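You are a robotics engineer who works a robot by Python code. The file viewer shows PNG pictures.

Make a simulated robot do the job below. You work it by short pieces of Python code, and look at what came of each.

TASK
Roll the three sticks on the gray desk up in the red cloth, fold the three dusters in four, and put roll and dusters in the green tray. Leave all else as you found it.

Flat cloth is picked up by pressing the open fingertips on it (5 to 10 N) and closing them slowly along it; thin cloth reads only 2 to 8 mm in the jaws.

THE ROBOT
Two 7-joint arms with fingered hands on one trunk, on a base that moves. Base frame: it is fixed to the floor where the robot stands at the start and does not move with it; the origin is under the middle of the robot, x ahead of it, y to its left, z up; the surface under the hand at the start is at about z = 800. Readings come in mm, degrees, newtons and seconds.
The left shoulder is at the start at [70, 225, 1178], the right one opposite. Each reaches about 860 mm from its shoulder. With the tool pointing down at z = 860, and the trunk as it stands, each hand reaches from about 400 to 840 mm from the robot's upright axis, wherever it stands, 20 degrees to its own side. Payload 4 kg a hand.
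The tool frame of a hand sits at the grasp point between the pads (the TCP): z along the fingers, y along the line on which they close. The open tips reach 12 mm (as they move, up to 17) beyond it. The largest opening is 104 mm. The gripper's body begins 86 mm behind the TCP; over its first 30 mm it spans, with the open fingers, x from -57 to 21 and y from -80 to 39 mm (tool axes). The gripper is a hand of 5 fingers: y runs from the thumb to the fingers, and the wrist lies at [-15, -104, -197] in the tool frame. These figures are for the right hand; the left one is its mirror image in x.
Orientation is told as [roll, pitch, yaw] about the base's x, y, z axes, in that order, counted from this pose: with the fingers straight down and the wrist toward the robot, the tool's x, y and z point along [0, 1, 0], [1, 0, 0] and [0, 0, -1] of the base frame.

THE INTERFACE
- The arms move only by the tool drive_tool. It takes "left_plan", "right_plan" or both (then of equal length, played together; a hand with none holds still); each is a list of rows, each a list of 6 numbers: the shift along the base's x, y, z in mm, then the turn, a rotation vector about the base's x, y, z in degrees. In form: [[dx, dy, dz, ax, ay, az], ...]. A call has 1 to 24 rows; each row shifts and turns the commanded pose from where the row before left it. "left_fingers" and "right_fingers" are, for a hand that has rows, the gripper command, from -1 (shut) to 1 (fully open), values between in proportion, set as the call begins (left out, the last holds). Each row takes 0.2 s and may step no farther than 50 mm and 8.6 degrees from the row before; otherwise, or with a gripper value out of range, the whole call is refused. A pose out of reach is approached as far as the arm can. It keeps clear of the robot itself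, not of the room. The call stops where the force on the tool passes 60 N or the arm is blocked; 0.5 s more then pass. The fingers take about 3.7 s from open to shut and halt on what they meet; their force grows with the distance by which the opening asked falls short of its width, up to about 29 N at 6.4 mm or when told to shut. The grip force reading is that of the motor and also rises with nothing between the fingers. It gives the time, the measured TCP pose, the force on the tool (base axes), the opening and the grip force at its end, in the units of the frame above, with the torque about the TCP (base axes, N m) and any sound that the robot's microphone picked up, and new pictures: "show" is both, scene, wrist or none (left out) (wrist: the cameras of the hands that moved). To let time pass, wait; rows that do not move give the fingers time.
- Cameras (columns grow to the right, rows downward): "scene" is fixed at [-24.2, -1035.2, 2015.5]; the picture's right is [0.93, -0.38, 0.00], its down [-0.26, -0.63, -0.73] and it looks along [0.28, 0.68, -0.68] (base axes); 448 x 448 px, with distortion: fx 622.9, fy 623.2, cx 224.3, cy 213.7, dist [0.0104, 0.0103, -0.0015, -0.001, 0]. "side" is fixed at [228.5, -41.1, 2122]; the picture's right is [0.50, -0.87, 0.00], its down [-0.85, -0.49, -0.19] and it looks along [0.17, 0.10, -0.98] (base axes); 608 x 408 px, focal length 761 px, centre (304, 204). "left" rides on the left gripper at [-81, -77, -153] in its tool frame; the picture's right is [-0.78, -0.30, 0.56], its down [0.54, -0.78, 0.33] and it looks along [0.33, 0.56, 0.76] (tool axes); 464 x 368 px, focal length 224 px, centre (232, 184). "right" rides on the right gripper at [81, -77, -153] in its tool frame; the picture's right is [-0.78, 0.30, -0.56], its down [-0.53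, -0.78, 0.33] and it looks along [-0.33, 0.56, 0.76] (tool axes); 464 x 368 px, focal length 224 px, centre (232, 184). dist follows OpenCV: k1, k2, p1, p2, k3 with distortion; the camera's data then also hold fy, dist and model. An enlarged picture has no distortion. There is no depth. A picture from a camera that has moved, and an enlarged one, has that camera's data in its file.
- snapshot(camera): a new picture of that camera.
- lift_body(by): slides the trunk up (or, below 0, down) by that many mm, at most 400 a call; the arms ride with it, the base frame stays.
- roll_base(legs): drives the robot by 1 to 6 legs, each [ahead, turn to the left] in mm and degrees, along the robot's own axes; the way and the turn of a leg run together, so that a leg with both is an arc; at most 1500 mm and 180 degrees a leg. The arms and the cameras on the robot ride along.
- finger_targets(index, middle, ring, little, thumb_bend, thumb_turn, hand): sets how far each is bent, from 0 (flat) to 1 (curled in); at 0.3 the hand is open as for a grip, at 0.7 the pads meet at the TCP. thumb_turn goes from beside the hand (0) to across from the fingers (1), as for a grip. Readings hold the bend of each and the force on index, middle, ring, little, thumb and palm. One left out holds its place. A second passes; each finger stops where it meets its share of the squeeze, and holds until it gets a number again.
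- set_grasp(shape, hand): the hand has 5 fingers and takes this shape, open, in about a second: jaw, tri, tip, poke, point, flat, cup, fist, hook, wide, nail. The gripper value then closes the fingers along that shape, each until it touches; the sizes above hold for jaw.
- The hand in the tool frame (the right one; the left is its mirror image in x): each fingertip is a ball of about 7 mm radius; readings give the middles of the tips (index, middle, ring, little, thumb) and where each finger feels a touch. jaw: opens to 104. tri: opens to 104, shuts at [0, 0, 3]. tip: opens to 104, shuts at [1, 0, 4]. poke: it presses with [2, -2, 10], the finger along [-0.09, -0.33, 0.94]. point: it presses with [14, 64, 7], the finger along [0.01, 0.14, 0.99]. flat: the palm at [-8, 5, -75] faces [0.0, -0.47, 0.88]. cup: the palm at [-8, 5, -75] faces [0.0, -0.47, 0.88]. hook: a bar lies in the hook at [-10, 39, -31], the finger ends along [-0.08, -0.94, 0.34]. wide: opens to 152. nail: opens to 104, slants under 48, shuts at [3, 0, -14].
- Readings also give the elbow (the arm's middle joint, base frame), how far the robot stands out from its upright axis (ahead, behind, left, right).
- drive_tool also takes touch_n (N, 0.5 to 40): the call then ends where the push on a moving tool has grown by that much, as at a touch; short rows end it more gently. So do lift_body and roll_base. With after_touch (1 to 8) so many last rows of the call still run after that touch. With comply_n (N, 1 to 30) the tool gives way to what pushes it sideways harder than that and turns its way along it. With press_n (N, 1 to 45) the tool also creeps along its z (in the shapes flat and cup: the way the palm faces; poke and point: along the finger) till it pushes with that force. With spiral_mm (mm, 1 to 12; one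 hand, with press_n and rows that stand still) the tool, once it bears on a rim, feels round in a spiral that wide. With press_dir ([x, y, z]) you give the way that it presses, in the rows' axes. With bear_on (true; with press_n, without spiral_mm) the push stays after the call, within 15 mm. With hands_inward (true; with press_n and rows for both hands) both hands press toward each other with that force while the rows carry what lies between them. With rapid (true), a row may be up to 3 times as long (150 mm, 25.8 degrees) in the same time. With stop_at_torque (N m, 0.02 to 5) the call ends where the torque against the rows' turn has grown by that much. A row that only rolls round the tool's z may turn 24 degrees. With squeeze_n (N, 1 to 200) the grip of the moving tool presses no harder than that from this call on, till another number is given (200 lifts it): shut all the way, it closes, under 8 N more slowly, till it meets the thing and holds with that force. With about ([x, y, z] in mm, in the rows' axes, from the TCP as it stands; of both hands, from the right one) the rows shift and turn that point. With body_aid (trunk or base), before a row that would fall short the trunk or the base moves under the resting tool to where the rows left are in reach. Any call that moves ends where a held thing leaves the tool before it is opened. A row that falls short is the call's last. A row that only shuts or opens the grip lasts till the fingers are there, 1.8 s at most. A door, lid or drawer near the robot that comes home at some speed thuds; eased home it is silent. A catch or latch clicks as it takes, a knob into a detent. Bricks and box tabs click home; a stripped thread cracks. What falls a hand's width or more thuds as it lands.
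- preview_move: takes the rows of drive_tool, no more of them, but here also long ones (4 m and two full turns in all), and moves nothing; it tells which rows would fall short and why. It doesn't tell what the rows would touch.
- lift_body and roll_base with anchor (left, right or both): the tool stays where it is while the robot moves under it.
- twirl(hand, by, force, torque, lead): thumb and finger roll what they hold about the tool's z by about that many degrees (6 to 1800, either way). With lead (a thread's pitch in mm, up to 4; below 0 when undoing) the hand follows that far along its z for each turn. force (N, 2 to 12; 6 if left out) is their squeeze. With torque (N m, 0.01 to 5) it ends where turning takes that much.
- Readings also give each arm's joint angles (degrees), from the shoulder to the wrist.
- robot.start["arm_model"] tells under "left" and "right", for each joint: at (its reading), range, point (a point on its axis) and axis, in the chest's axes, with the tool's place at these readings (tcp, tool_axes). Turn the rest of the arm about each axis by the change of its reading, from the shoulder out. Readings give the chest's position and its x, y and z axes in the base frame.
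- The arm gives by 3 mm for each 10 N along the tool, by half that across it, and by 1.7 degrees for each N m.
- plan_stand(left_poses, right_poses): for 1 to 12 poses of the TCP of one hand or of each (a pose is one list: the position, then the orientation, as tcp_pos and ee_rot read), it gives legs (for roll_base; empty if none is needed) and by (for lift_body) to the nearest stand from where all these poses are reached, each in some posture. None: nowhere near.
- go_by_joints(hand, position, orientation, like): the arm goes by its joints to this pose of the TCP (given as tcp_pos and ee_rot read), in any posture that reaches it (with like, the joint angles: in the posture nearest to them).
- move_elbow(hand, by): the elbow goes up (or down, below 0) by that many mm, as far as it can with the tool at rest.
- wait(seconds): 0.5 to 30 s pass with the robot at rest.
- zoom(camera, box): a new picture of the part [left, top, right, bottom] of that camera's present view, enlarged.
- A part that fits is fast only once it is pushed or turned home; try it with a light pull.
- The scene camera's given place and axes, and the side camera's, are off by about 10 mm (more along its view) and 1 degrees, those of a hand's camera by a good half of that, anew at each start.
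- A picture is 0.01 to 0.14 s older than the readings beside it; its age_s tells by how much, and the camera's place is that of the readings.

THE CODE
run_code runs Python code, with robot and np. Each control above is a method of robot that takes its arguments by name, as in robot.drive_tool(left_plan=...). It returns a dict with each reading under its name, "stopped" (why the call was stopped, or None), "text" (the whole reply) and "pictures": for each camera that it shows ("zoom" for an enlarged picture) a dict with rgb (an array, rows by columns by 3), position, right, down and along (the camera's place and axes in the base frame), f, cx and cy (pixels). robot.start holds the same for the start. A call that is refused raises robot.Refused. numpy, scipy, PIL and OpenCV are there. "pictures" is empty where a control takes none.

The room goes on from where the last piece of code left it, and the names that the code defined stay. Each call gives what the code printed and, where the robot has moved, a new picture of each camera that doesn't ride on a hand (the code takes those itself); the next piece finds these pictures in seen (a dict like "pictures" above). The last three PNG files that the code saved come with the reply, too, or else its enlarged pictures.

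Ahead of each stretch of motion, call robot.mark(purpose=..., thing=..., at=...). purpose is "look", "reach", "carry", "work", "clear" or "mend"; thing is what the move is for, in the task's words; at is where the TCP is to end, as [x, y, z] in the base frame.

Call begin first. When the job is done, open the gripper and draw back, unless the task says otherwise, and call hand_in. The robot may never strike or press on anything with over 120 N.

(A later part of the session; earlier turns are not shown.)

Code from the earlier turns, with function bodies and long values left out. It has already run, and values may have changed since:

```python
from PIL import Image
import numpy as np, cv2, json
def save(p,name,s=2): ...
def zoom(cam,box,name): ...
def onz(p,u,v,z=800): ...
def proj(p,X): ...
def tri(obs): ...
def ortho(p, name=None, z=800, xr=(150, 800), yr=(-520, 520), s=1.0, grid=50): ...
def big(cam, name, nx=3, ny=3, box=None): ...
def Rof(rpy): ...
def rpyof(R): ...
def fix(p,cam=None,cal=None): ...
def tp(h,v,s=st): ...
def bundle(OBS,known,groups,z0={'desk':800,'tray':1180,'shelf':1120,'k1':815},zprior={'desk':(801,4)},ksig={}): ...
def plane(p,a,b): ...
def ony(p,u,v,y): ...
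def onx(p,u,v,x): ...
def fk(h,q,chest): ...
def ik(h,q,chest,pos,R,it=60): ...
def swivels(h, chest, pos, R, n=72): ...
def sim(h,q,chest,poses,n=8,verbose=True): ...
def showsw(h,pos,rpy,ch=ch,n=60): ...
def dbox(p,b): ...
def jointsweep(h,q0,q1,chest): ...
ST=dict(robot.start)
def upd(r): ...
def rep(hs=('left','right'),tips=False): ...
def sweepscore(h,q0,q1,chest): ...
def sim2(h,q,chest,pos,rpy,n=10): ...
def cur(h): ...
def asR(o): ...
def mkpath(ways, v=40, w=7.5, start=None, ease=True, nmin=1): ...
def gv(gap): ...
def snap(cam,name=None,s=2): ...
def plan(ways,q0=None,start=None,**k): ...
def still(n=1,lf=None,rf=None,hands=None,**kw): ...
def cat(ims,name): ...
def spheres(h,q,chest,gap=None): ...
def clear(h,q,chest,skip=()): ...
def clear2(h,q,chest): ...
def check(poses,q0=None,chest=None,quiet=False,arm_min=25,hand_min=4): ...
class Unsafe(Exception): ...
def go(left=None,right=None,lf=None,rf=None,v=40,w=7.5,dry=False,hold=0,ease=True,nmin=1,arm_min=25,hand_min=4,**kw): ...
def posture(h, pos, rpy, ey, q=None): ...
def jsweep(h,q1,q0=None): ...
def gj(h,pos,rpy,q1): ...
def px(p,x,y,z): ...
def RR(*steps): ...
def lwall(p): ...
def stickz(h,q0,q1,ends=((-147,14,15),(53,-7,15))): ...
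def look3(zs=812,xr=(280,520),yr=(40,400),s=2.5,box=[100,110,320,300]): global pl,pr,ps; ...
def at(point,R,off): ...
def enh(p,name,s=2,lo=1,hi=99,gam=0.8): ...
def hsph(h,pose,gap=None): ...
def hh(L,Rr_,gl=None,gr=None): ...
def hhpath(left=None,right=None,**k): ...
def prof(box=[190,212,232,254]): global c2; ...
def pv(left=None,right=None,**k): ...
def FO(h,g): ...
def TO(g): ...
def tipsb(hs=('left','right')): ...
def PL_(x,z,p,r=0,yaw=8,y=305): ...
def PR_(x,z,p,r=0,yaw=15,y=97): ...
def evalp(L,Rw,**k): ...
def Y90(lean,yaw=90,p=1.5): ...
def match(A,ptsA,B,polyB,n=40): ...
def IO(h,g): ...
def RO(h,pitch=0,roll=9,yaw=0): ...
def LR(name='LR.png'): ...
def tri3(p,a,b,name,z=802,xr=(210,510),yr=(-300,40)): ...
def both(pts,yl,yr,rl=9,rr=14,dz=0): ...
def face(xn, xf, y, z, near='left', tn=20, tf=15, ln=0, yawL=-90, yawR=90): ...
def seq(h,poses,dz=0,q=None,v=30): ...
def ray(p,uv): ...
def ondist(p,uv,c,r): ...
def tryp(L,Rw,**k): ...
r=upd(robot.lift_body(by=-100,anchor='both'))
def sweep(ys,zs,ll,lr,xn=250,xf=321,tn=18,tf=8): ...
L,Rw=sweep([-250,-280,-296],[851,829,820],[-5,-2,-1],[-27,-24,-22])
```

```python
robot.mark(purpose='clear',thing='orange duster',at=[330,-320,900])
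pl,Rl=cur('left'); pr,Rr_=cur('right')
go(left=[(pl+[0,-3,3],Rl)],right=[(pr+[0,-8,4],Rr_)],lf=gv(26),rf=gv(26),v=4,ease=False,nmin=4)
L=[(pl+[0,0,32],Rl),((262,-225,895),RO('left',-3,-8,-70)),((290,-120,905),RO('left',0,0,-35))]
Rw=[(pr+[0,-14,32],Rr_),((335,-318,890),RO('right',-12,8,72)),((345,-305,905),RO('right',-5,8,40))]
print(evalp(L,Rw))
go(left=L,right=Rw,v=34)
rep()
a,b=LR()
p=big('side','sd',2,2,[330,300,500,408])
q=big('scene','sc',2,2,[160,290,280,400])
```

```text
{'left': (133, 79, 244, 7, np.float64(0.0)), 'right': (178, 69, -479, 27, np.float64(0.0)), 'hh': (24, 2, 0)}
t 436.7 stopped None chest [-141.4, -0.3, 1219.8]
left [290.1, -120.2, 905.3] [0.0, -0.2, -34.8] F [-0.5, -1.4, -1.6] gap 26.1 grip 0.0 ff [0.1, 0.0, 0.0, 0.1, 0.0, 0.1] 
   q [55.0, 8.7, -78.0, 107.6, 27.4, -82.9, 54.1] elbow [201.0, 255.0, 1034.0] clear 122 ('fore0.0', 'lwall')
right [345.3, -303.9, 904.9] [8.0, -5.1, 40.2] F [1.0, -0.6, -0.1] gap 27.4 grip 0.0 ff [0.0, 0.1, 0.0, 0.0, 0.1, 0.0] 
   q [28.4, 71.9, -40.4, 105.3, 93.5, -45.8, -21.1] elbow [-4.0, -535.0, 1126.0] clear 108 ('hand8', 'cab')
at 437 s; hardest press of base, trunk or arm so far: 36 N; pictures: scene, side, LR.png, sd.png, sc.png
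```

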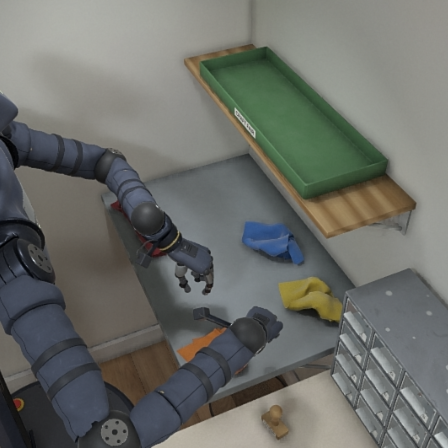

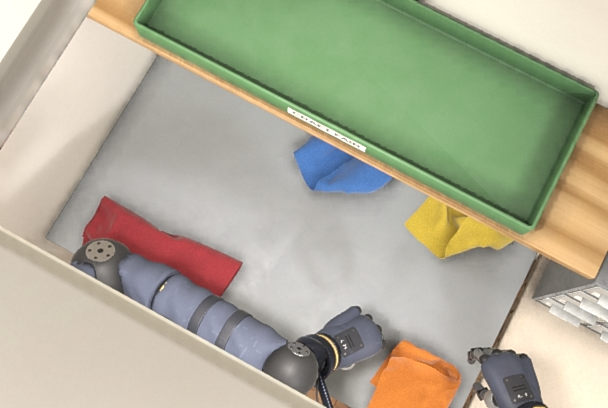

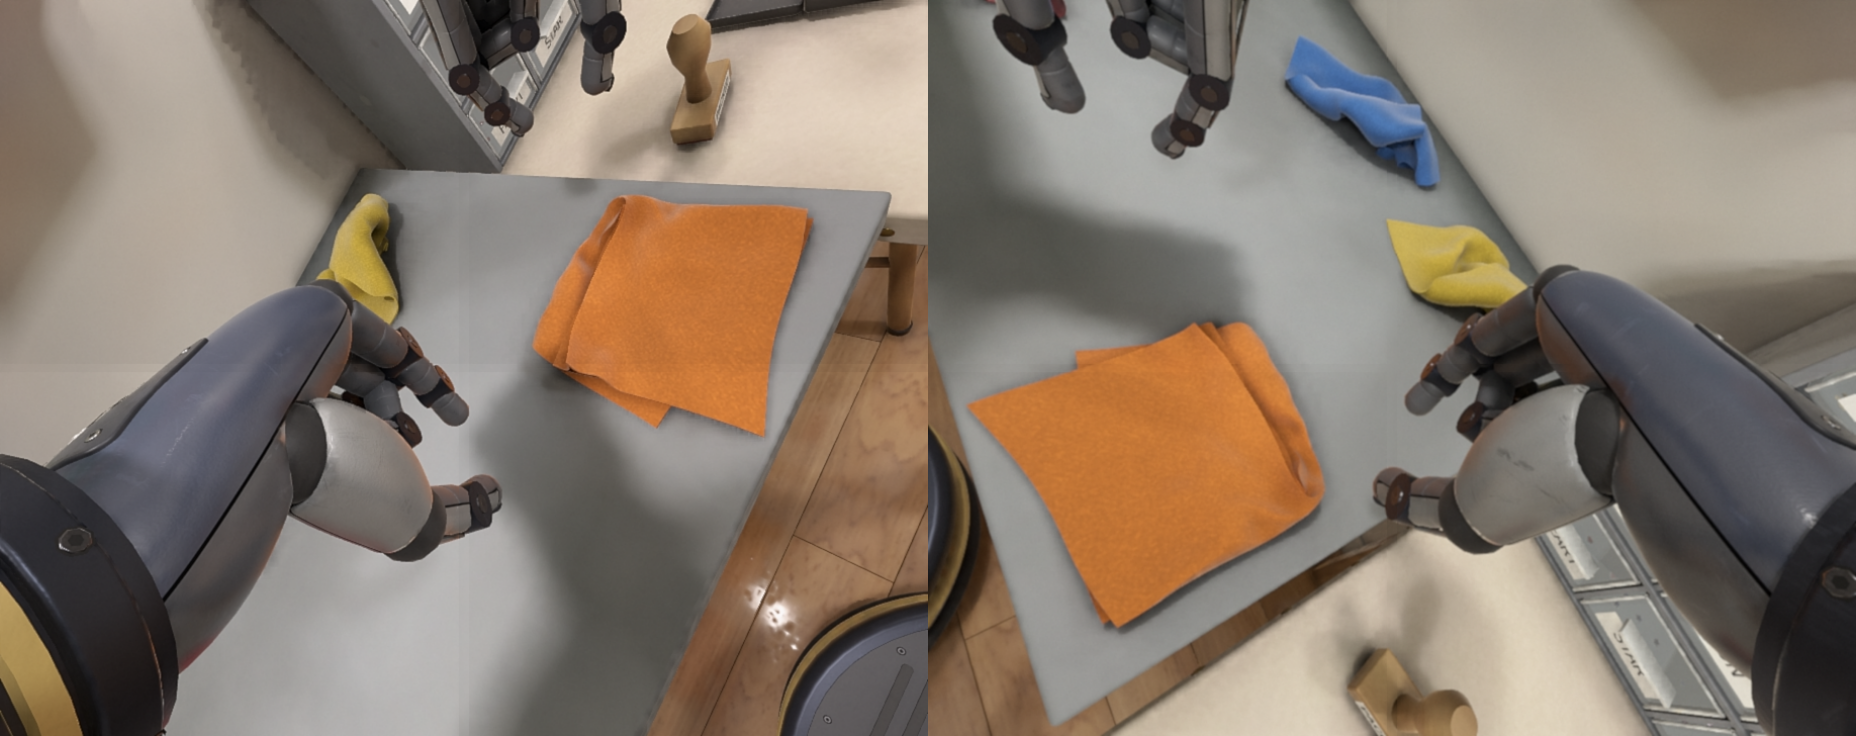

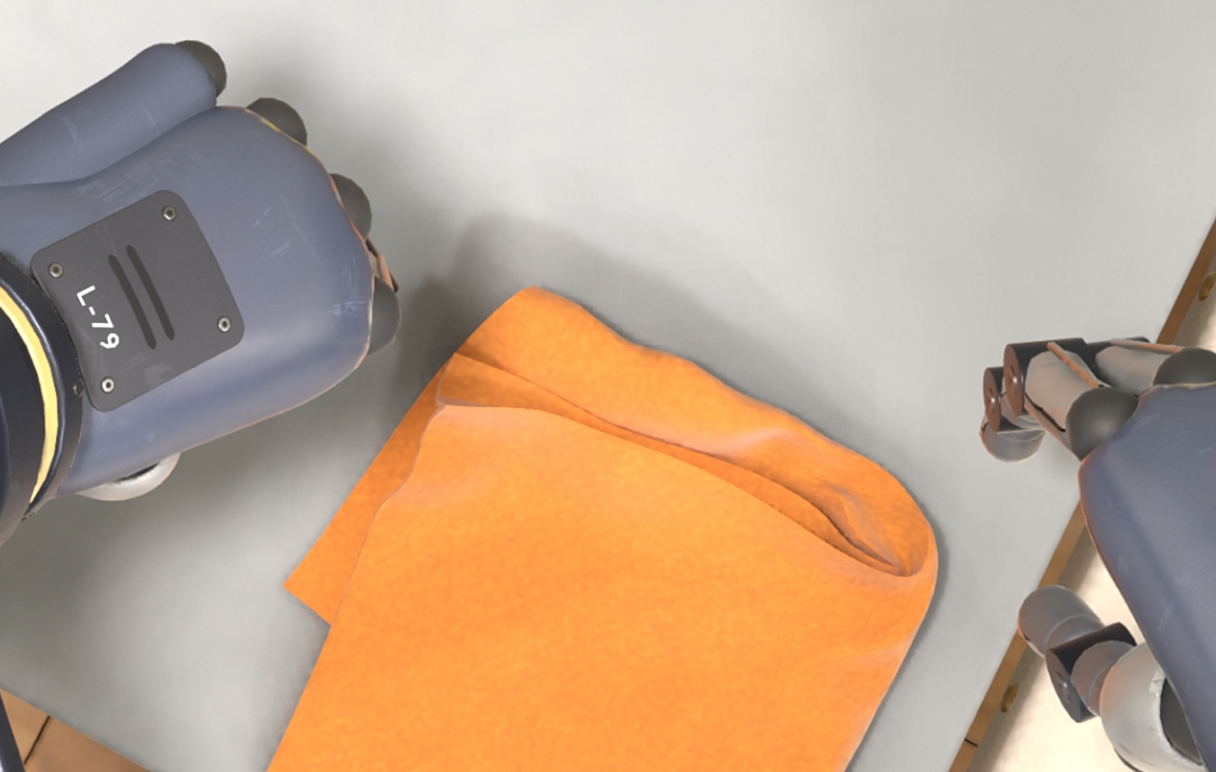

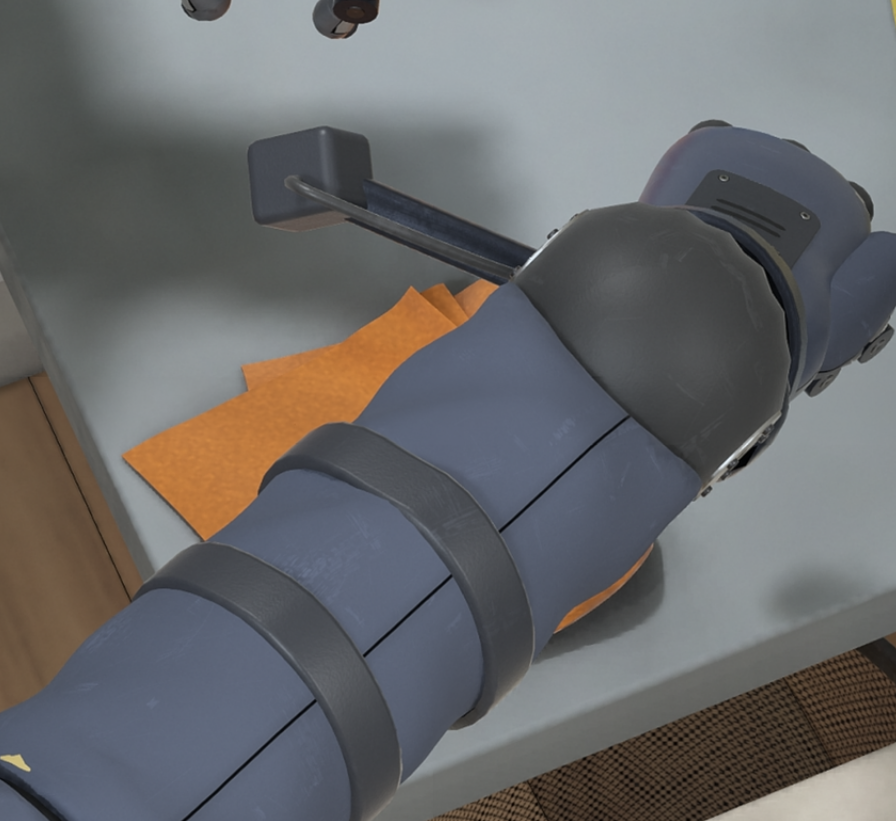

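```python
ims=[np.asarray(ortho(fix(k),None,z=805,xr=(190,390),yr=(-345,-145),s=3,grid=25)) for k in (p,a,b)]
Image.fromarray(np.hstack(ims)).save('o7.png')
zb=zoom('right',[10,150,210,320],'zb')
za=zoom('left',[255,85,415,225],'za')
```

```text
zb (368, 464, 3) 485.7 496.1 73.6
za (368, 464, 3) 589.8 -38.7 260.2
at 437 s; hardest press of base, trunk or arm so far: 36 N; pictures: o7.png, zb.png, za.png
```

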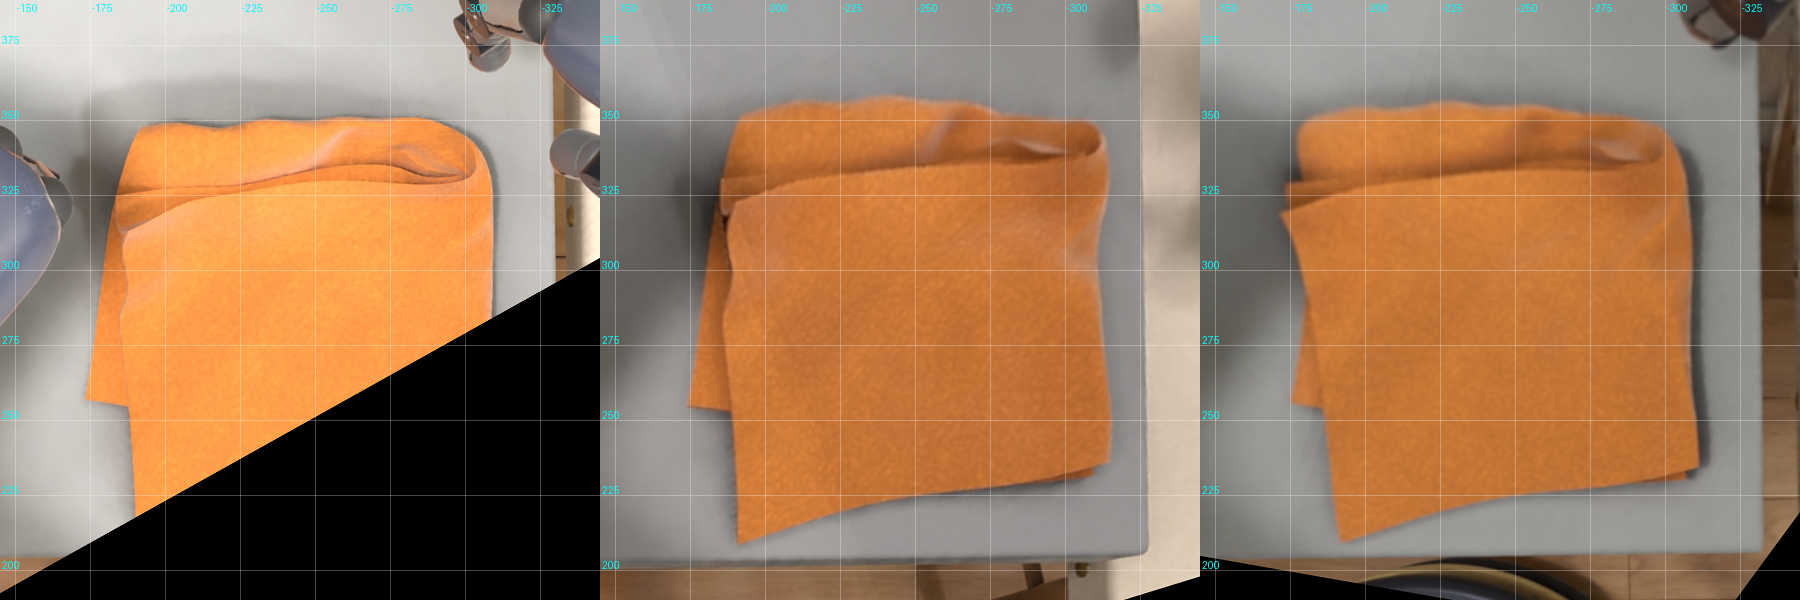

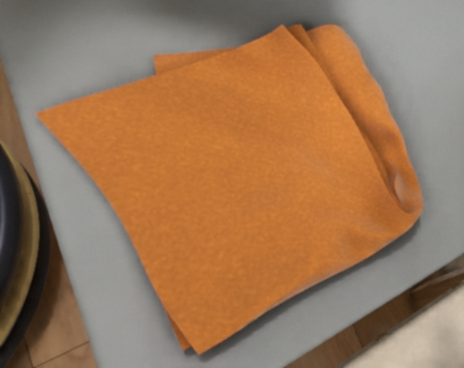

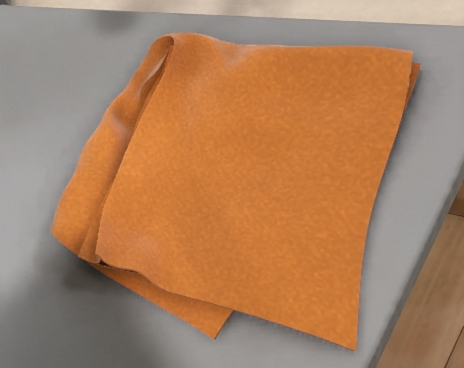

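```python
z1=big('scene','z1',2,2,[232,208,316,278]); z2=zoom('side',[285,125,405,205],'z2'); z3=zoom('right',[165,8,275,100],'z3')
```

```text
z2 (408, 608, 3) 3857.4 96.3 401.6
z3 (368, 464, 3) 897.5 280.0 704.0
at 437 s; hardest press of base, trunk or arm so far: 36 N; pictures: z1.png, z2.png, z3.png
```

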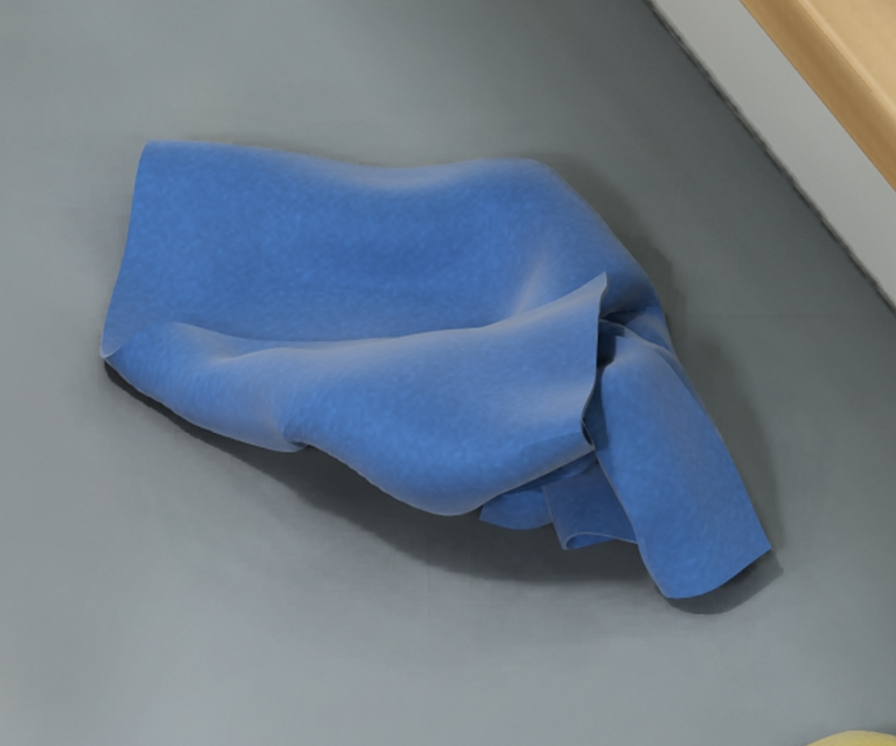

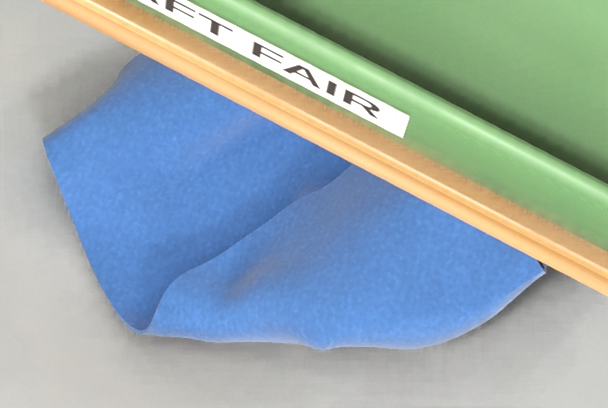

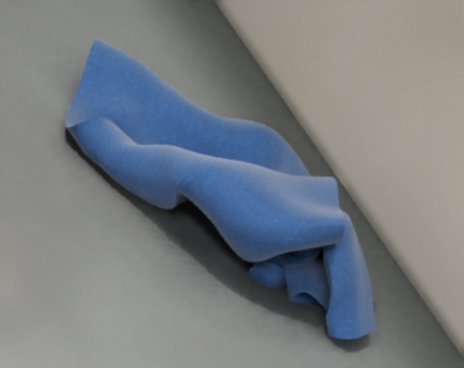

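```python
z1['cam']='scene'; z2['cam']='side'; z3['cam']='right'
def T(*obs):
    A=np.zeros((3,3)); bb=np.zeros(3); rs=[]
    for p_,uv in obs:
        o,d=ray(p_,uv); M=np.eye(3)-np.outer(d,d); A+=M; bb+=M@o; rs.append((o,M))
    X=np.linalg.solve(A,bb); return X.round(1),[round(float(np.linalg.norm(M@(X-o))),1) for o,M in rs]
print('fold',T((z1,(103,355)),(z2,(143,333)),(z3,(66,128))))
print('curl',T((z1,(146,143)),(z2,(43,140)),(z3,(96,41))))
print('C1',T((z1,(605,272)),(z3,(335,178))))
print('edge fold',T((z1,(592,448)),(z3,(342,240)),(z2,(545,266))))
print('C2',T((z1,(770,548)),(z3,(374,331))))
print('pt',T((z1,(482,517)),(z3,(249,268))))
```

```text
fold (array([497.4,  71.3, 810.5]), [0.5, 1.8, 1.4])
curl (array([539.5, 133.5, 819. ]), [2.5, 1.3, 1.3])
C1 (array([609.4,   9.2, 848.8]), [2.3, 2.3])
edge fold (array([578.4, -41.6, 849. ]), [1.2, 1.0, 0.7])
C2 (array([621.5, -58.5, 809.8]), [0.3, 0.3])
pt (array([561.4, -15.9, 807.6]), [1.4, 1.4])
at 437 s; hardest press of base, trunk or arm so far: 36 N; pictures: none, as the robot has not moved
```

```python
def ray(p,u,v=None):
    if v is None: p=fix(p); u,v=u
    d=np.array(p['right'])*(u-p['cx'])/p['f']+np.array(p['down'])*(v-p['cy'])/p['f']+np.array(p['along']); return np.array(p['position'],float),d/np.linalg.norm(d)
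L=[((320,40,925),RO('left',-3,0,-20)),((370,200,935),RO('left',-8,0,-10))]
Rw=[((440,-160,925),RO('right',-8,5,28)),((572,-2,900),RO('right',-10,0,15))]
print(evalp(L,Rw)); seq('right',Rw+[((598,6,850),RO('right',-3,0,15))]); print(tryp(L,Rw+[]) )
```

```text
{'left': (-121, 143, 497, 17, np.float64(0.0)), 'right': (90, 56, -255, 31, np.float64(0.0)), 'hh': (108, 7, 15)}
   right [ 440 -160  925] q [ 44.  45. -48. 103.  52. -57.  19.] elb [ 106. -448. 1053.] err 0.0 mg 37 arm 167 ('fore0.8', 'shelf') hand 105 ('hand8', 'cab')
   right [572  -2 900] q [ 57.   8. -56.  65.  23. -57.  34.] elb [ 209. -254. 1048.] err 0.0 mg 31 arm 90 ('fore0.8', 'shelf') hand 56 ('hand14', 'shelf')
   right [598   6 850] q [ 62.  -3. -56.  37.  31. -49.  24.] elb [ 224. -193. 1075.] err 0.0 mg 20 arm 83 ('fore0.8', 'shelf') hand 50 ('hand5', 'bwall')
every row is in reach
at 437 s; hardest press of base, trunk or arm so far: 36 N; pictures: scene, side
```

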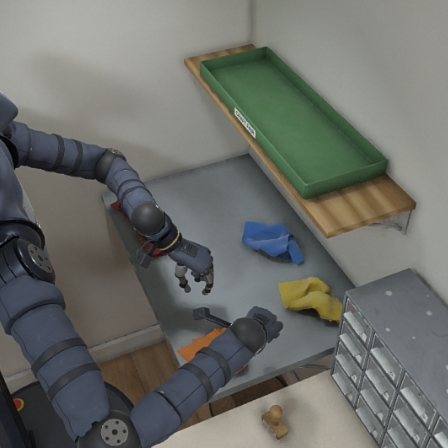

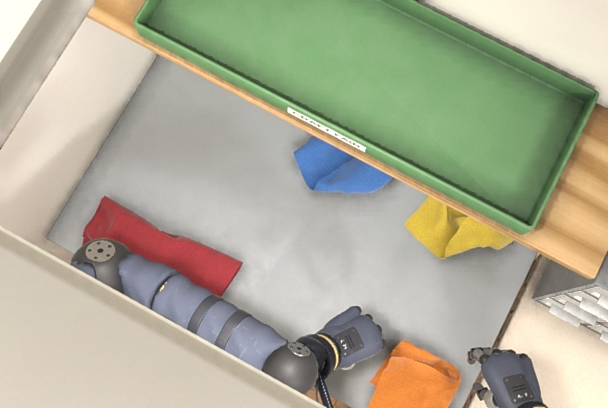

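```python
RW=RO('left',-15,0,-5); posW=(345,130,935)
q1,e=posture('left',posW,RW,270); print(e); jsweep('left',q1); print(rpyof(RW))
chest=np.array(ST['chest position']); q0=np.array(ST['left_joint angles'])
print([ (fk('left',q0*(1-t)+q1*t,chest)[0].round(0).tolist(), fk('left',q0*(1-t)+q1*t,chest)[2][3].round(0).tolist()) for t in (0.25,0.5,0.75)])
```

```text
1.7646312564488608e-05
 jsweep left [  7.   9. -20. 131.  -4. -85.  17.] elbow [-14. 270. 898.] arm 105 ('fore0.0', 'lwall') hand 141 ('hand10', 'desk') mid [327. -70. 962.] zmin 906.0
[  0. -15.  -5.]
[([301.0, -116.0, 942.0], [159.0, 257.0, 985.0]), ([327.0, -70.0, 962.0], [108.0, 261.0, 945.0]), ([349.0, 15.0, 958.0], [50.0, 265.0, 915.0])]
at 437 s; hardest press of base, trunk or arm so far: 36 N; pictures: none, as the robot has not moved
```

```python
robot.mark(purpose='reach',thing='blue duster',at=[345,130,935])
gj('left',posW,[0,-15,-5],q1)
robot.mark(purpose='reach',thing='blue duster: corner',at=[600,7,850])
go(right=Rw,rf=gv(40),v=42)
rep()
a,b=LR()
zb=zoom('right',[170,150,330,290],'zb'); zb['cam']='right'
```

```text
STOPPED stopped (left hand): the arm was blocked (forearm on something outside); the commanded pose is now the measured one
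{'the left forearm leant on something, up to 10 N': ''}
t 441.4 stopped None chest [-141.8, -2.1, 1218.8]
left [339.8, 43.0, 922.4] [-3.5, -9.9, -13.0] F [-0.4, -0.4, -1.5] gap 25.9 grip 0.0 ff [0.0, 0.1, 0.0, 0.0, 0.0, 0.0] 
   q [36.2, 29.8, -56.5, 124.7, 13.4, -83.4, 54.8] elbow [111.0, 375.1, 988.0] clear 4 ('fore0.0', 'lwall')
right [571.3, -1.2, 901.1] [0.1, -10.1, 14.9] F [-0.3, 0.2, 1.9] gap 38.7 grip 0.0 ff [0.0, 0.0, 0.1, 0.0, 0.0, 0.1] 
   q [57.1, 7.9, -56.8, 64.8, 23.4, -57.1, 35.3] elbow [211.0, -254.0, 1049.0] clear 56 ('hand14', 'shelf')
zb (368, 464, 3) 589.8 184.7 89.4
at 441 s; hardest press of base, trunk or arm so far: 36 N; pictures: scene, side, LR.png, zb.png
```

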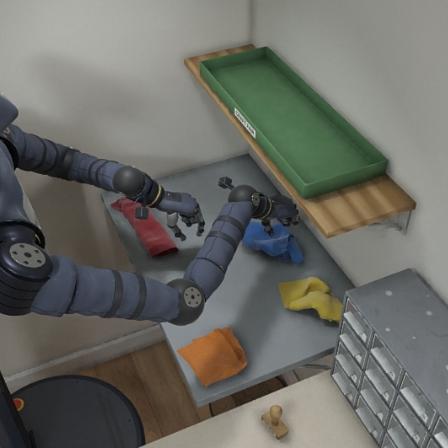

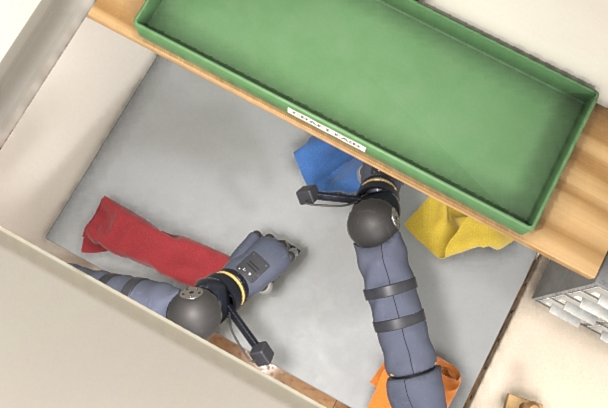

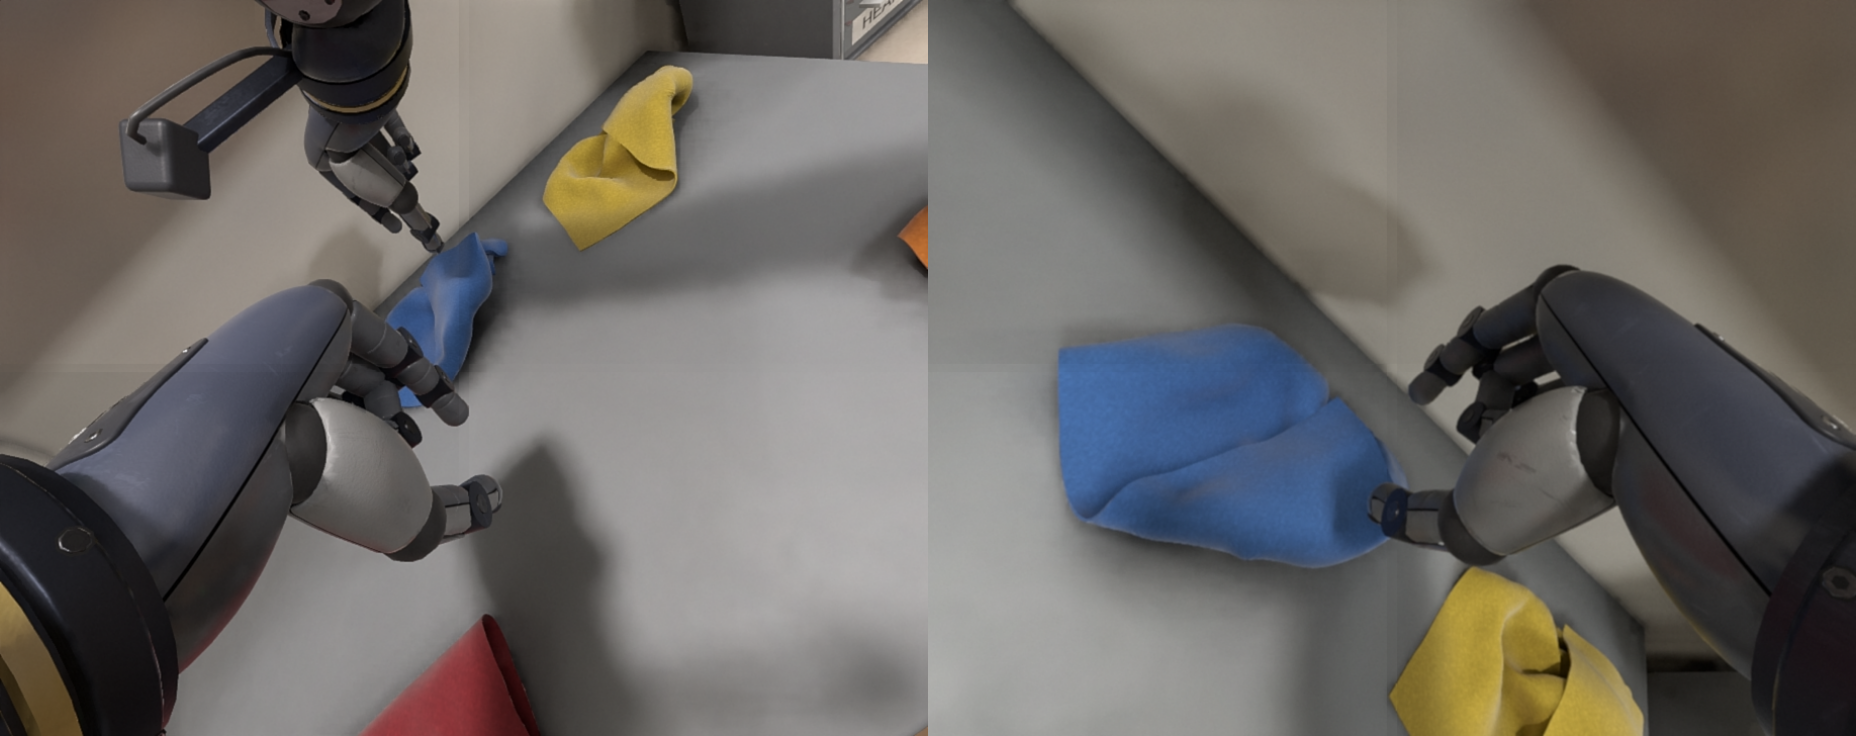

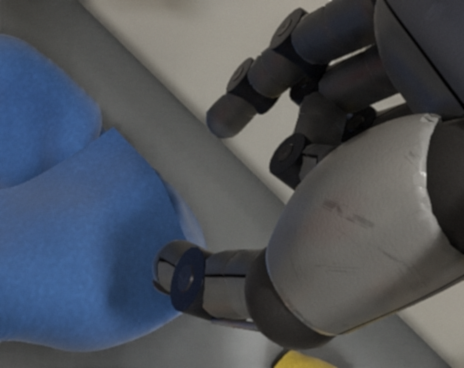

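```python
pl,Rl=cur('left')
for ey in (360,330,300,270,240,210):
    q,e=posture('left',pl,Rl,ey); print(ey,q.round(0),fk('left',q,np.array(ST['chest position']))[2][3].round(0),round(e,2),clear2('left',q,np.array(ST['chest position']))[0])
```

```text
360 [ 32.  27. -52. 125.  12. -85.  50.] [ 99. 360. 971.] 0.0 (np.float64(16.086532242074952), 'fore0.0', 'lwall')
330 [ 25.  21. -44. 125.   8. -86.  41.] [ 73. 330. 942.] 0.0 (np.float64(45.78138130736454), 'fore0.0', 'lwall')
300 [ 20.  16. -38. 125.   5. -87.  33.] [ 52. 300. 922.] 0.0 (np.float64(75.5255768271723), 'fore0.0', 'lwall')
270 [ 16.  10. -33. 125.   2. -88.  26.] [ 34. 270. 909.] 0.0 (np.float64(105.30292529136233), 'fore0.0', 'lwall')
240 [ 13.   5. -29. 125.  -1. -88.  19.] [ 17. 240. 901.] 0.0 (np.float64(135.10590844584846), 'fore0.0', 'lwall')
210 [ 10.  -1. -25. 125.  -3. -87.  13.] [  3. 210. 897.] 0.0 (np.float64(151.4776387878742), 'fore0.2', 'desk')
at 441 s; hardest press of base, trunk or arm so far: 36 N; pictures: none, as the robot has not moved
```

```python
robot.mark(purpose='mend',thing='left elbow off the wall',at=[340,43,922])
r=upd(robot.move_elbow(hand='left',by=-72)); rep()
a,b=LR(); a['cam']='left'; b['cam']='right'
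zb=zoom('right',[150,160,250,240],'zb'); zb['cam']='right'
za=zoom('left',[185,105,265,185],'za'); za['cam']='left'
```

```text
t 442.6 stopped None chest [-141.3, -0.1, 1219.1]
left [340.2, 44.6, 922.1] [-3.7, -9.9, -13.0] F [-0.9, 0.0, -1.4] gap 25.9 grip 0.0 ff [0.0, 0.0, 0.0, 0.1, 0.0, 0.1] 
   q [18.3, 13.8, -35.9, 124.7, 4.1, -87.1, 30.6] elbow [46.0, 292.0, 917.0] clear 83 ('fore0.0', 'lwall')
right [571.6, 0.2, 900.8] [0.0, -10.0, 14.9] F [-0.8, 0.8, 1.7] gap 38.7 grip 0.0 ff [0.0, 0.1, 0.1, 0.0, 0.1, 0.0] 
   q [57.1, 7.9, -56.8, 64.8, 23.3, -57.1, 35.3] elbow [211.0, -254.0, 1050.0] clear 56 ('hand14', 'shelf')
zb (368, 464, 3) 1032.2 379.2 110.4
za (368, 464, 3) 1032.2 264.2 363.4
at 443 s; hardest press of base, trunk or arm so far: 36 N; pictures: scene, side, LR.png, zb.png, za.png
```

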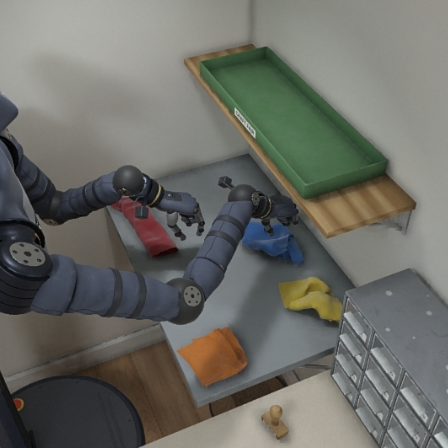

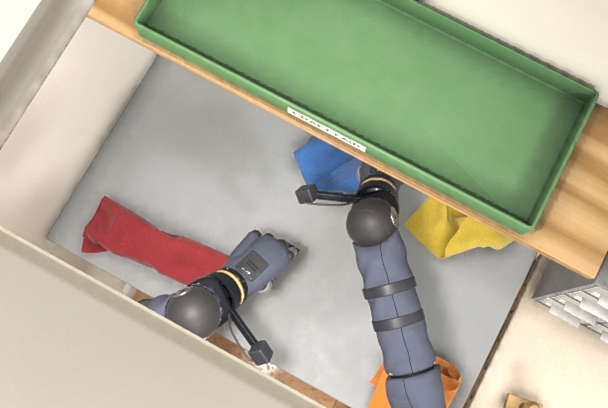

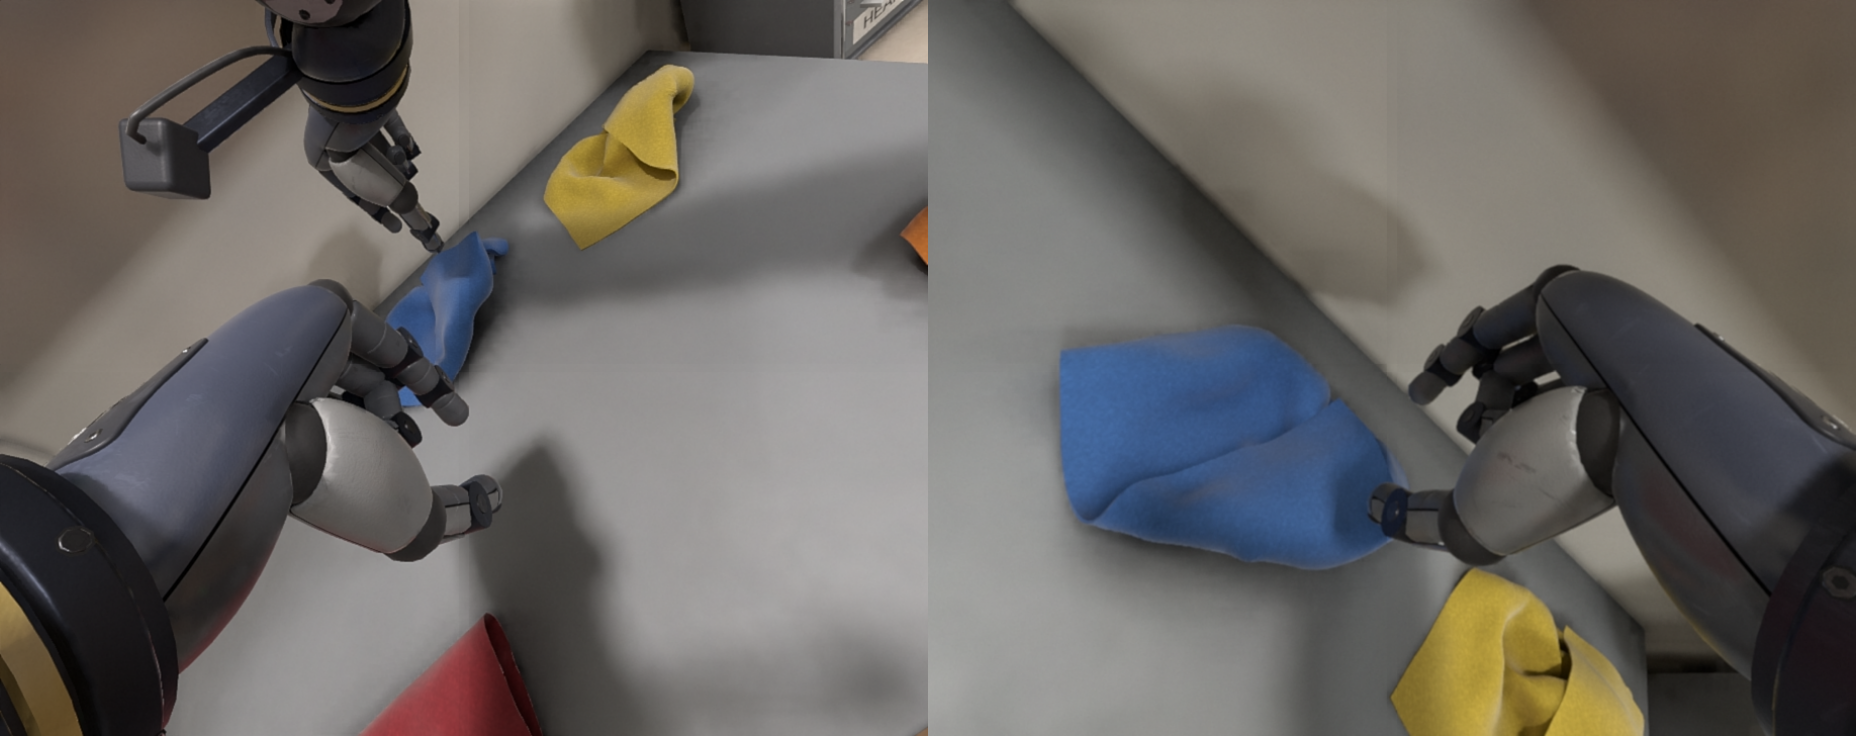

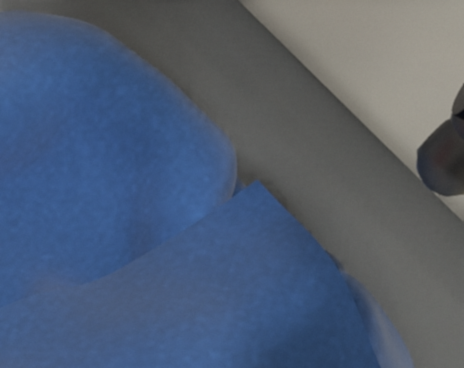

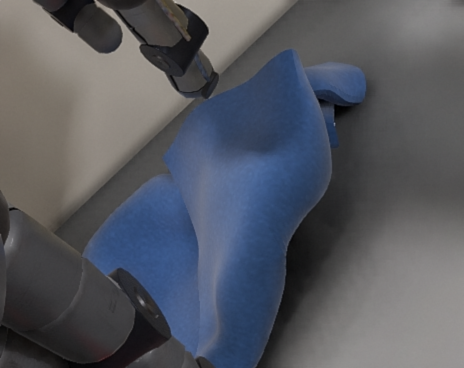

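```python
print('C1',T((z1,(605,272)),(zb,(259,180)),(za,(164,159))), T((z1,(605,272)),(zb,(259,180))))
print('edge fold',T((z1,(592,448)),(za,(290,50))))
# right edge of the flap
match(fix(z1),[(603,300),(597,345),(592,385),(585,420)],fix(za),np.array([(164,159),(180,130),(195,105),(215,95),(245,82),(275,58),(290,50)]))
print('left edge')
match(fix(z1),[(560,298),(520,315),(470,330)],fix(zb),np.array([(259,180),(215,212),(160,247),(95,281),(20,300)]))
print('hump')
match(fix(z1),[(600,222),(640,275),(660,305)],fix(zb),np.array([(100,30),(160,75),(225,130),(237,165),(232,195)]))
```

```text
C1 (array([618.1,  25.8, 833.1]), [0.6, 1.9, 1.5]) (array([617.5,  25.1, 835. ]), [0.9, 0.9])
edge fold (array([577.6, -41.9, 851. ]), [1.9, 1.9])
(603, 300) [188. 117.] [605.6   5.9 845.8] [0.0, 0.0]
(597, 345) [223.  92.] [594.6 -11.3 849.6] [0.0, 0.0]
(592, 385) [253.  76.] [586.5 -24.1 850.4] [0.0, 0.0]
(585, 420) [282.  55.] [577.5 -37.2 853.9] [0.0, 0.0]
left edge
(560, 298) [209. 216.] [606.1  28.1 826.6] [0.1, 0.1]
(520, 315) [170. 241.] [596.3  31.1 821.6] [0.0, 0.0]
(470, 330) [122. 267.] [584.4  35.3 817.2] [0.1, 0.1]
hump
(600, 222) [207. 114.] [626.7  45.9 830.1] [0.0, 0.0]
(640, 275) [233. 152.] [632.4  33.3 819.9] [0.0, 0.0]
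(660, 305) [236. 168.] [636.5  28.8 811.5] [0.0, 0.0]
at 443 s; hardest press of base, trunk or arm so far: 36 N; pictures: none, as the robot has not moved
```

```python
robot.mark(purpose='reach',thing='blue duster: corner',at=[595,13,838])
Rg=RO('right',-6,0,-5)
Rw=[((593,12,868),Rg),((595,13,838),Rg)]
seq('right',Rw); print(tryp(None,Rw))
go(right=Rw,rf=gv(46),v=14)
rep(['right']); tipsb(['right'])
zb=zoom('right',[160,150,290,280],'zb'); zb['cam']='right'
za=zoom('left',[185,105,265,185],'za'); za['cam']='left'
zc=zoom('scene',[250,215,310,275],'zc')
```

```text
right [593  12 868] q [ 61.  -5. -56.  43.  11. -61.  53.] elb [ 219. -177. 1069.] err 0.0 mg 18 arm 86 ('fore0.8', 'shelf') hand 57 ('hand5', 'bwall')
   right [595  13 838] q [ 60.  -8. -57.  36.  10. -55.  54.] elb [ 215. -164. 1066.] err 0.0 mg 15 arm 96 ('fore0.8', 'shelf') hand 55 ('hand5', 'bwall')
every row is in reach
t 445.0 stopped None chest [-141.4, 0.1, 1219.2]
right [594.8, 11.7, 838.3] [0.0, -6.1, -4.7] F [0.5, -0.5, 2.4] gap 45.3 grip 0.1 ff [0.1, 0.0, 0.0, 0.1, 0.1, 0.1] 
   q [63.5, -5.4, -69.6, 36.7, 20.1, -53.9, 59.0] elbow [224.0, -175.0, 1080.0] clear 54 ('hand5', 'bwall')
right [[625.2, 9.4, 836.9], [585.4, 4.3, 885.0], [580.0, -12.2, 892.7], [577.0, -22.9, 898.7], [564.5, 14.2, 831.8]]
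zb (368, 464, 3) 635.2 251.8 96.2
za (368, 464, 3) 1032.2 264.2 363.4
zc (448, 448, 3) 4647.8 -191.8 -9.5
at 445 s; hardest press of base, trunk or arm so far: 36 N; pictures: scene, side, zb.png, za.png, zc.png
```

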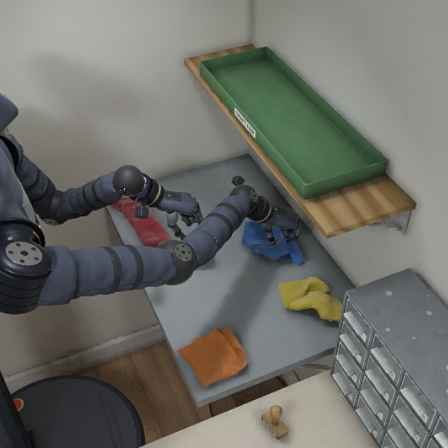

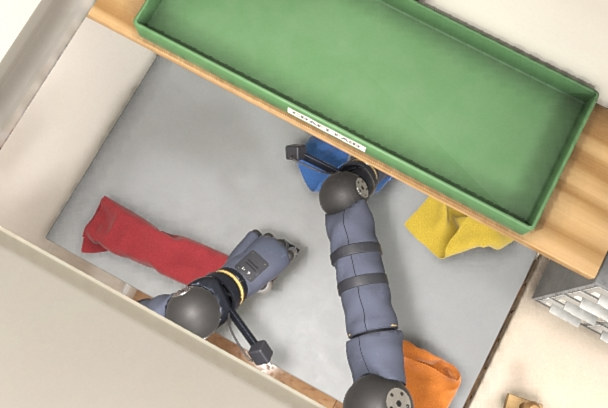

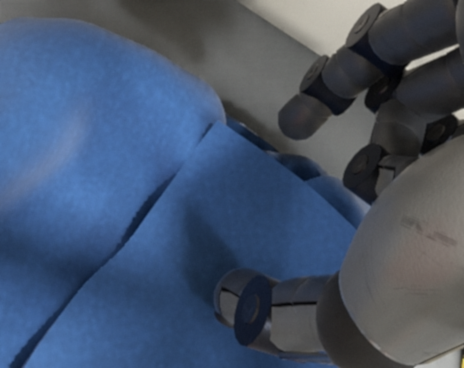

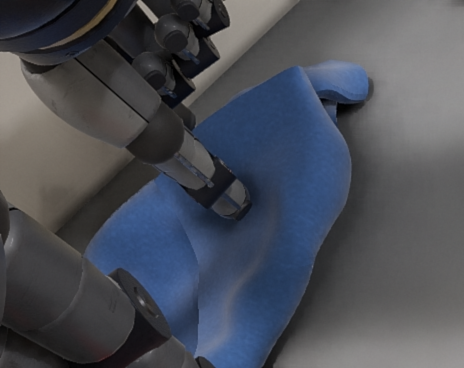

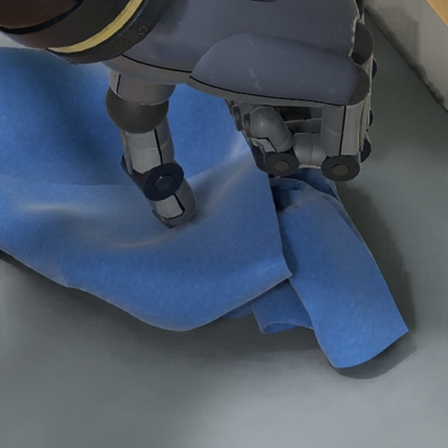

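```python
zc['cam']='scene'
match(fix(zb),[(219,122),(245,140),(275,162),(305,184),(335,208)],fix(zc),np.array([(243,125),(253,160),(270,180),(276,215),(281,245),(292,273)]))
match(fix(zb),[(219,122),(245,140),(275,162),(305,184),(335,208)],fix(za),np.array([(170,170),(185,140),(197,127),(230,100),(265,82),(300,66)]))
print('strip'); match(fix(zb),[(310,180),(330,178),(350,195)],fix(zc),np.array([(278,195),(300,190),(330,200),(360,235)]))
```

```text
(219, 122) [243. 125.] [606.4  37.2 837.2] [2.9, 2.9]
(245, 140) [243. 125.] [601.9  30.8 843.5] [1.8, 1.8]
(275, 162) [243. 125.] [596.8  23.6 850.5] [0.5, 0.5]
(305, 184) [245. 133.] [592.8  15.4 854.7] [0.0, 0.0]
(335, 208) [250. 151.] [589.6   5.2 856. ] [0.0, 0.0]
(219, 122) [170. 170.] [621.7  28.8 822.8] [1.1, 1.1]
(245, 140) [175. 161.] [613.8  23.3 830.5] [0.1, 0.1]
(275, 162) [183. 145.] [606.5  15.6 838. ] [0.1, 0.1]
(305, 184) [197. 127.] [601.7   6.3 842.2] [0.0, 0.0]
(335, 208) [218. 110.] [598.4  -5.1 843.4] [0.0, 0.0]
strip
(310, 180) [308. 193.] [610.5  -2.  833.2] [0.0, 0.0]
(330, 178) [325. 198.] [613.8  -8.6 835. ] [0.0, 0.0]
(350, 195) [309. 193.] [605.8 -10.9 843. ] [0.0, 0.0]
at 445 s; hardest press of base, trunk or arm so far: 36 N; pictures: none, as the robot has not moved
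```

```python
go(right=[((592,13,836.5),Rg)],rf=-1,squeeze_n=20,v=0.6,ease=False,nmin=9)
rep(['right'],tips=True); tipsb(['right'])
zb=zoom('right',[160,150,290,280],'zb'); zb['cam']='right'
za=zoom('left',[185,105,265,185],'za'); za['cam']='left'
zc=zoom('scene',[250,215,310,275],'zc')
```

```text
t 449.3 stopped None chest [-141.3, 0.2, 1218.6]
right [592.2, 12.7, 836.5] [0.0, -6.0, -5.2] F [0.0, -0.8, 1.9] gap 0.0 grip 20.3 ff [0.1, 0.1, 0.0, 0.0, 0.1, 0.1] 
   q [67.4, -4.2, -82.6, 37.5, 29.7, -52.7, 65.2] elbow [232.0, -181.0, 1095.0] clear 69 ('hand5', 'bwall')
   tips [[5.2, -18.7, -7.0], [-8.8, 2.0, -58.7], [-25.5, -3.4, -65.9], [-37.1, -4.5, -70.0], [-8.3, 5.0, 0.0]] bend [0.78, 1.0, 1.0, 1.0, 0.7, 1.0]
right [[573.4, 19.6, 841.5], [587.3, 4.3, 895.1], [579.7, -11.8, 901.7], [577.1, -23.2, 905.6], [596.4, 4.0, 837.0]]
zb (368, 464, 3) 635.2 251.8 96.2
za (368, 464, 3) 1032.2 264.2 363.4
zc (448, 448, 3) 4647.8 -191.8 -9.5
at 449 s; hardest press of base, trunk or arm so far: 36 N; pictures: scene, side, zb.png, za.png, zc.png
```

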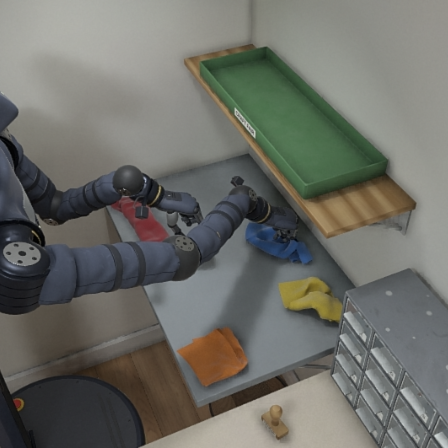

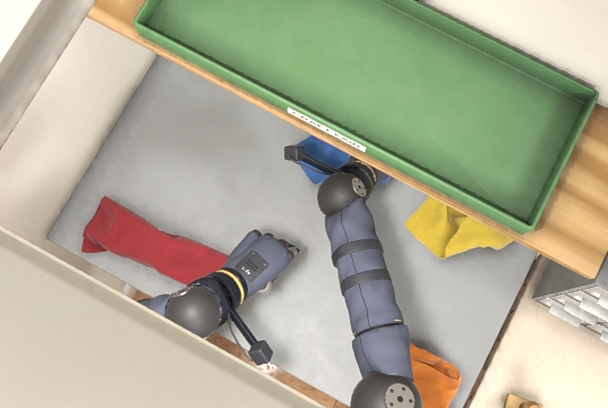

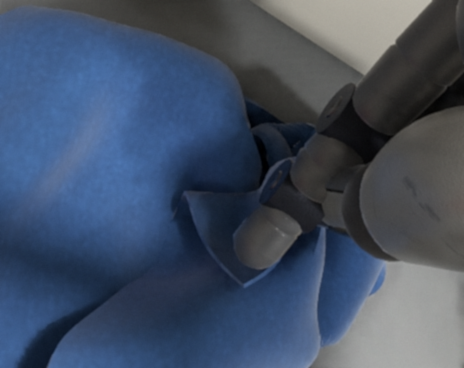

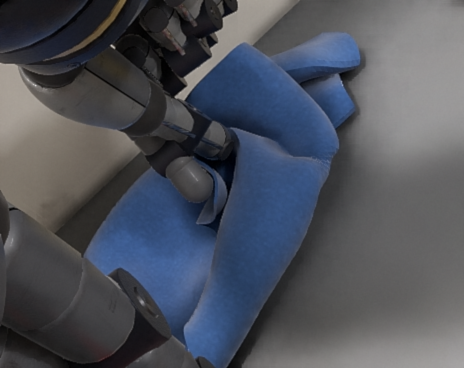

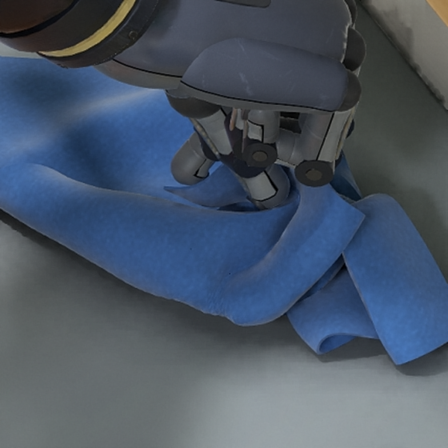

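```python
robot.mark(purpose='carry',thing='blue duster: pull it out and let it hang',at=[350,-60,1130])
Rw=[((585,10,860),Rg),((545,0,900),RO('right',-10,0,0))]
go(right=Rw,v=18)
rep(['right'],tips=True)
a,b=LR()
zc=zoom('scene',[220,195,320,295],'zc')
```

```text
t 451.1 stopped None chest [-141.3, 0.2, 1218.6]
right [543.8, -0.7, 899.1] [-0.2, -10.0, -0.1] F [-0.5, 0.6, 1.3] gap 0.0 grip 15.0 ff [0.0, 0.0, 0.0, 0.0, 0.1, 0.1] 
   q [68.4, 11.5, -82.0, 71.9, 25.0, -66.0, 70.6] elbow [234.0, -272.0, 1101.0] clear 76 ('hand14', 'shelf')
   tips [[3.8, -11.1, -2.1], [-9.2, -1.3, -56.7], [-24.8, -6.4, -63.2], [-36.3, -7.5, -67.9], [-8.3, 2.6, 0.0]] bend [0.75, 0.99, 1.0, 1.0, 0.7, 1.0]
zc (448, 448, 3) 2789.4 19.1 83.6
at 451 s; hardest press of base, trunk or arm so far: 36 N; pictures: scene, side, LR.png, zc.png
```

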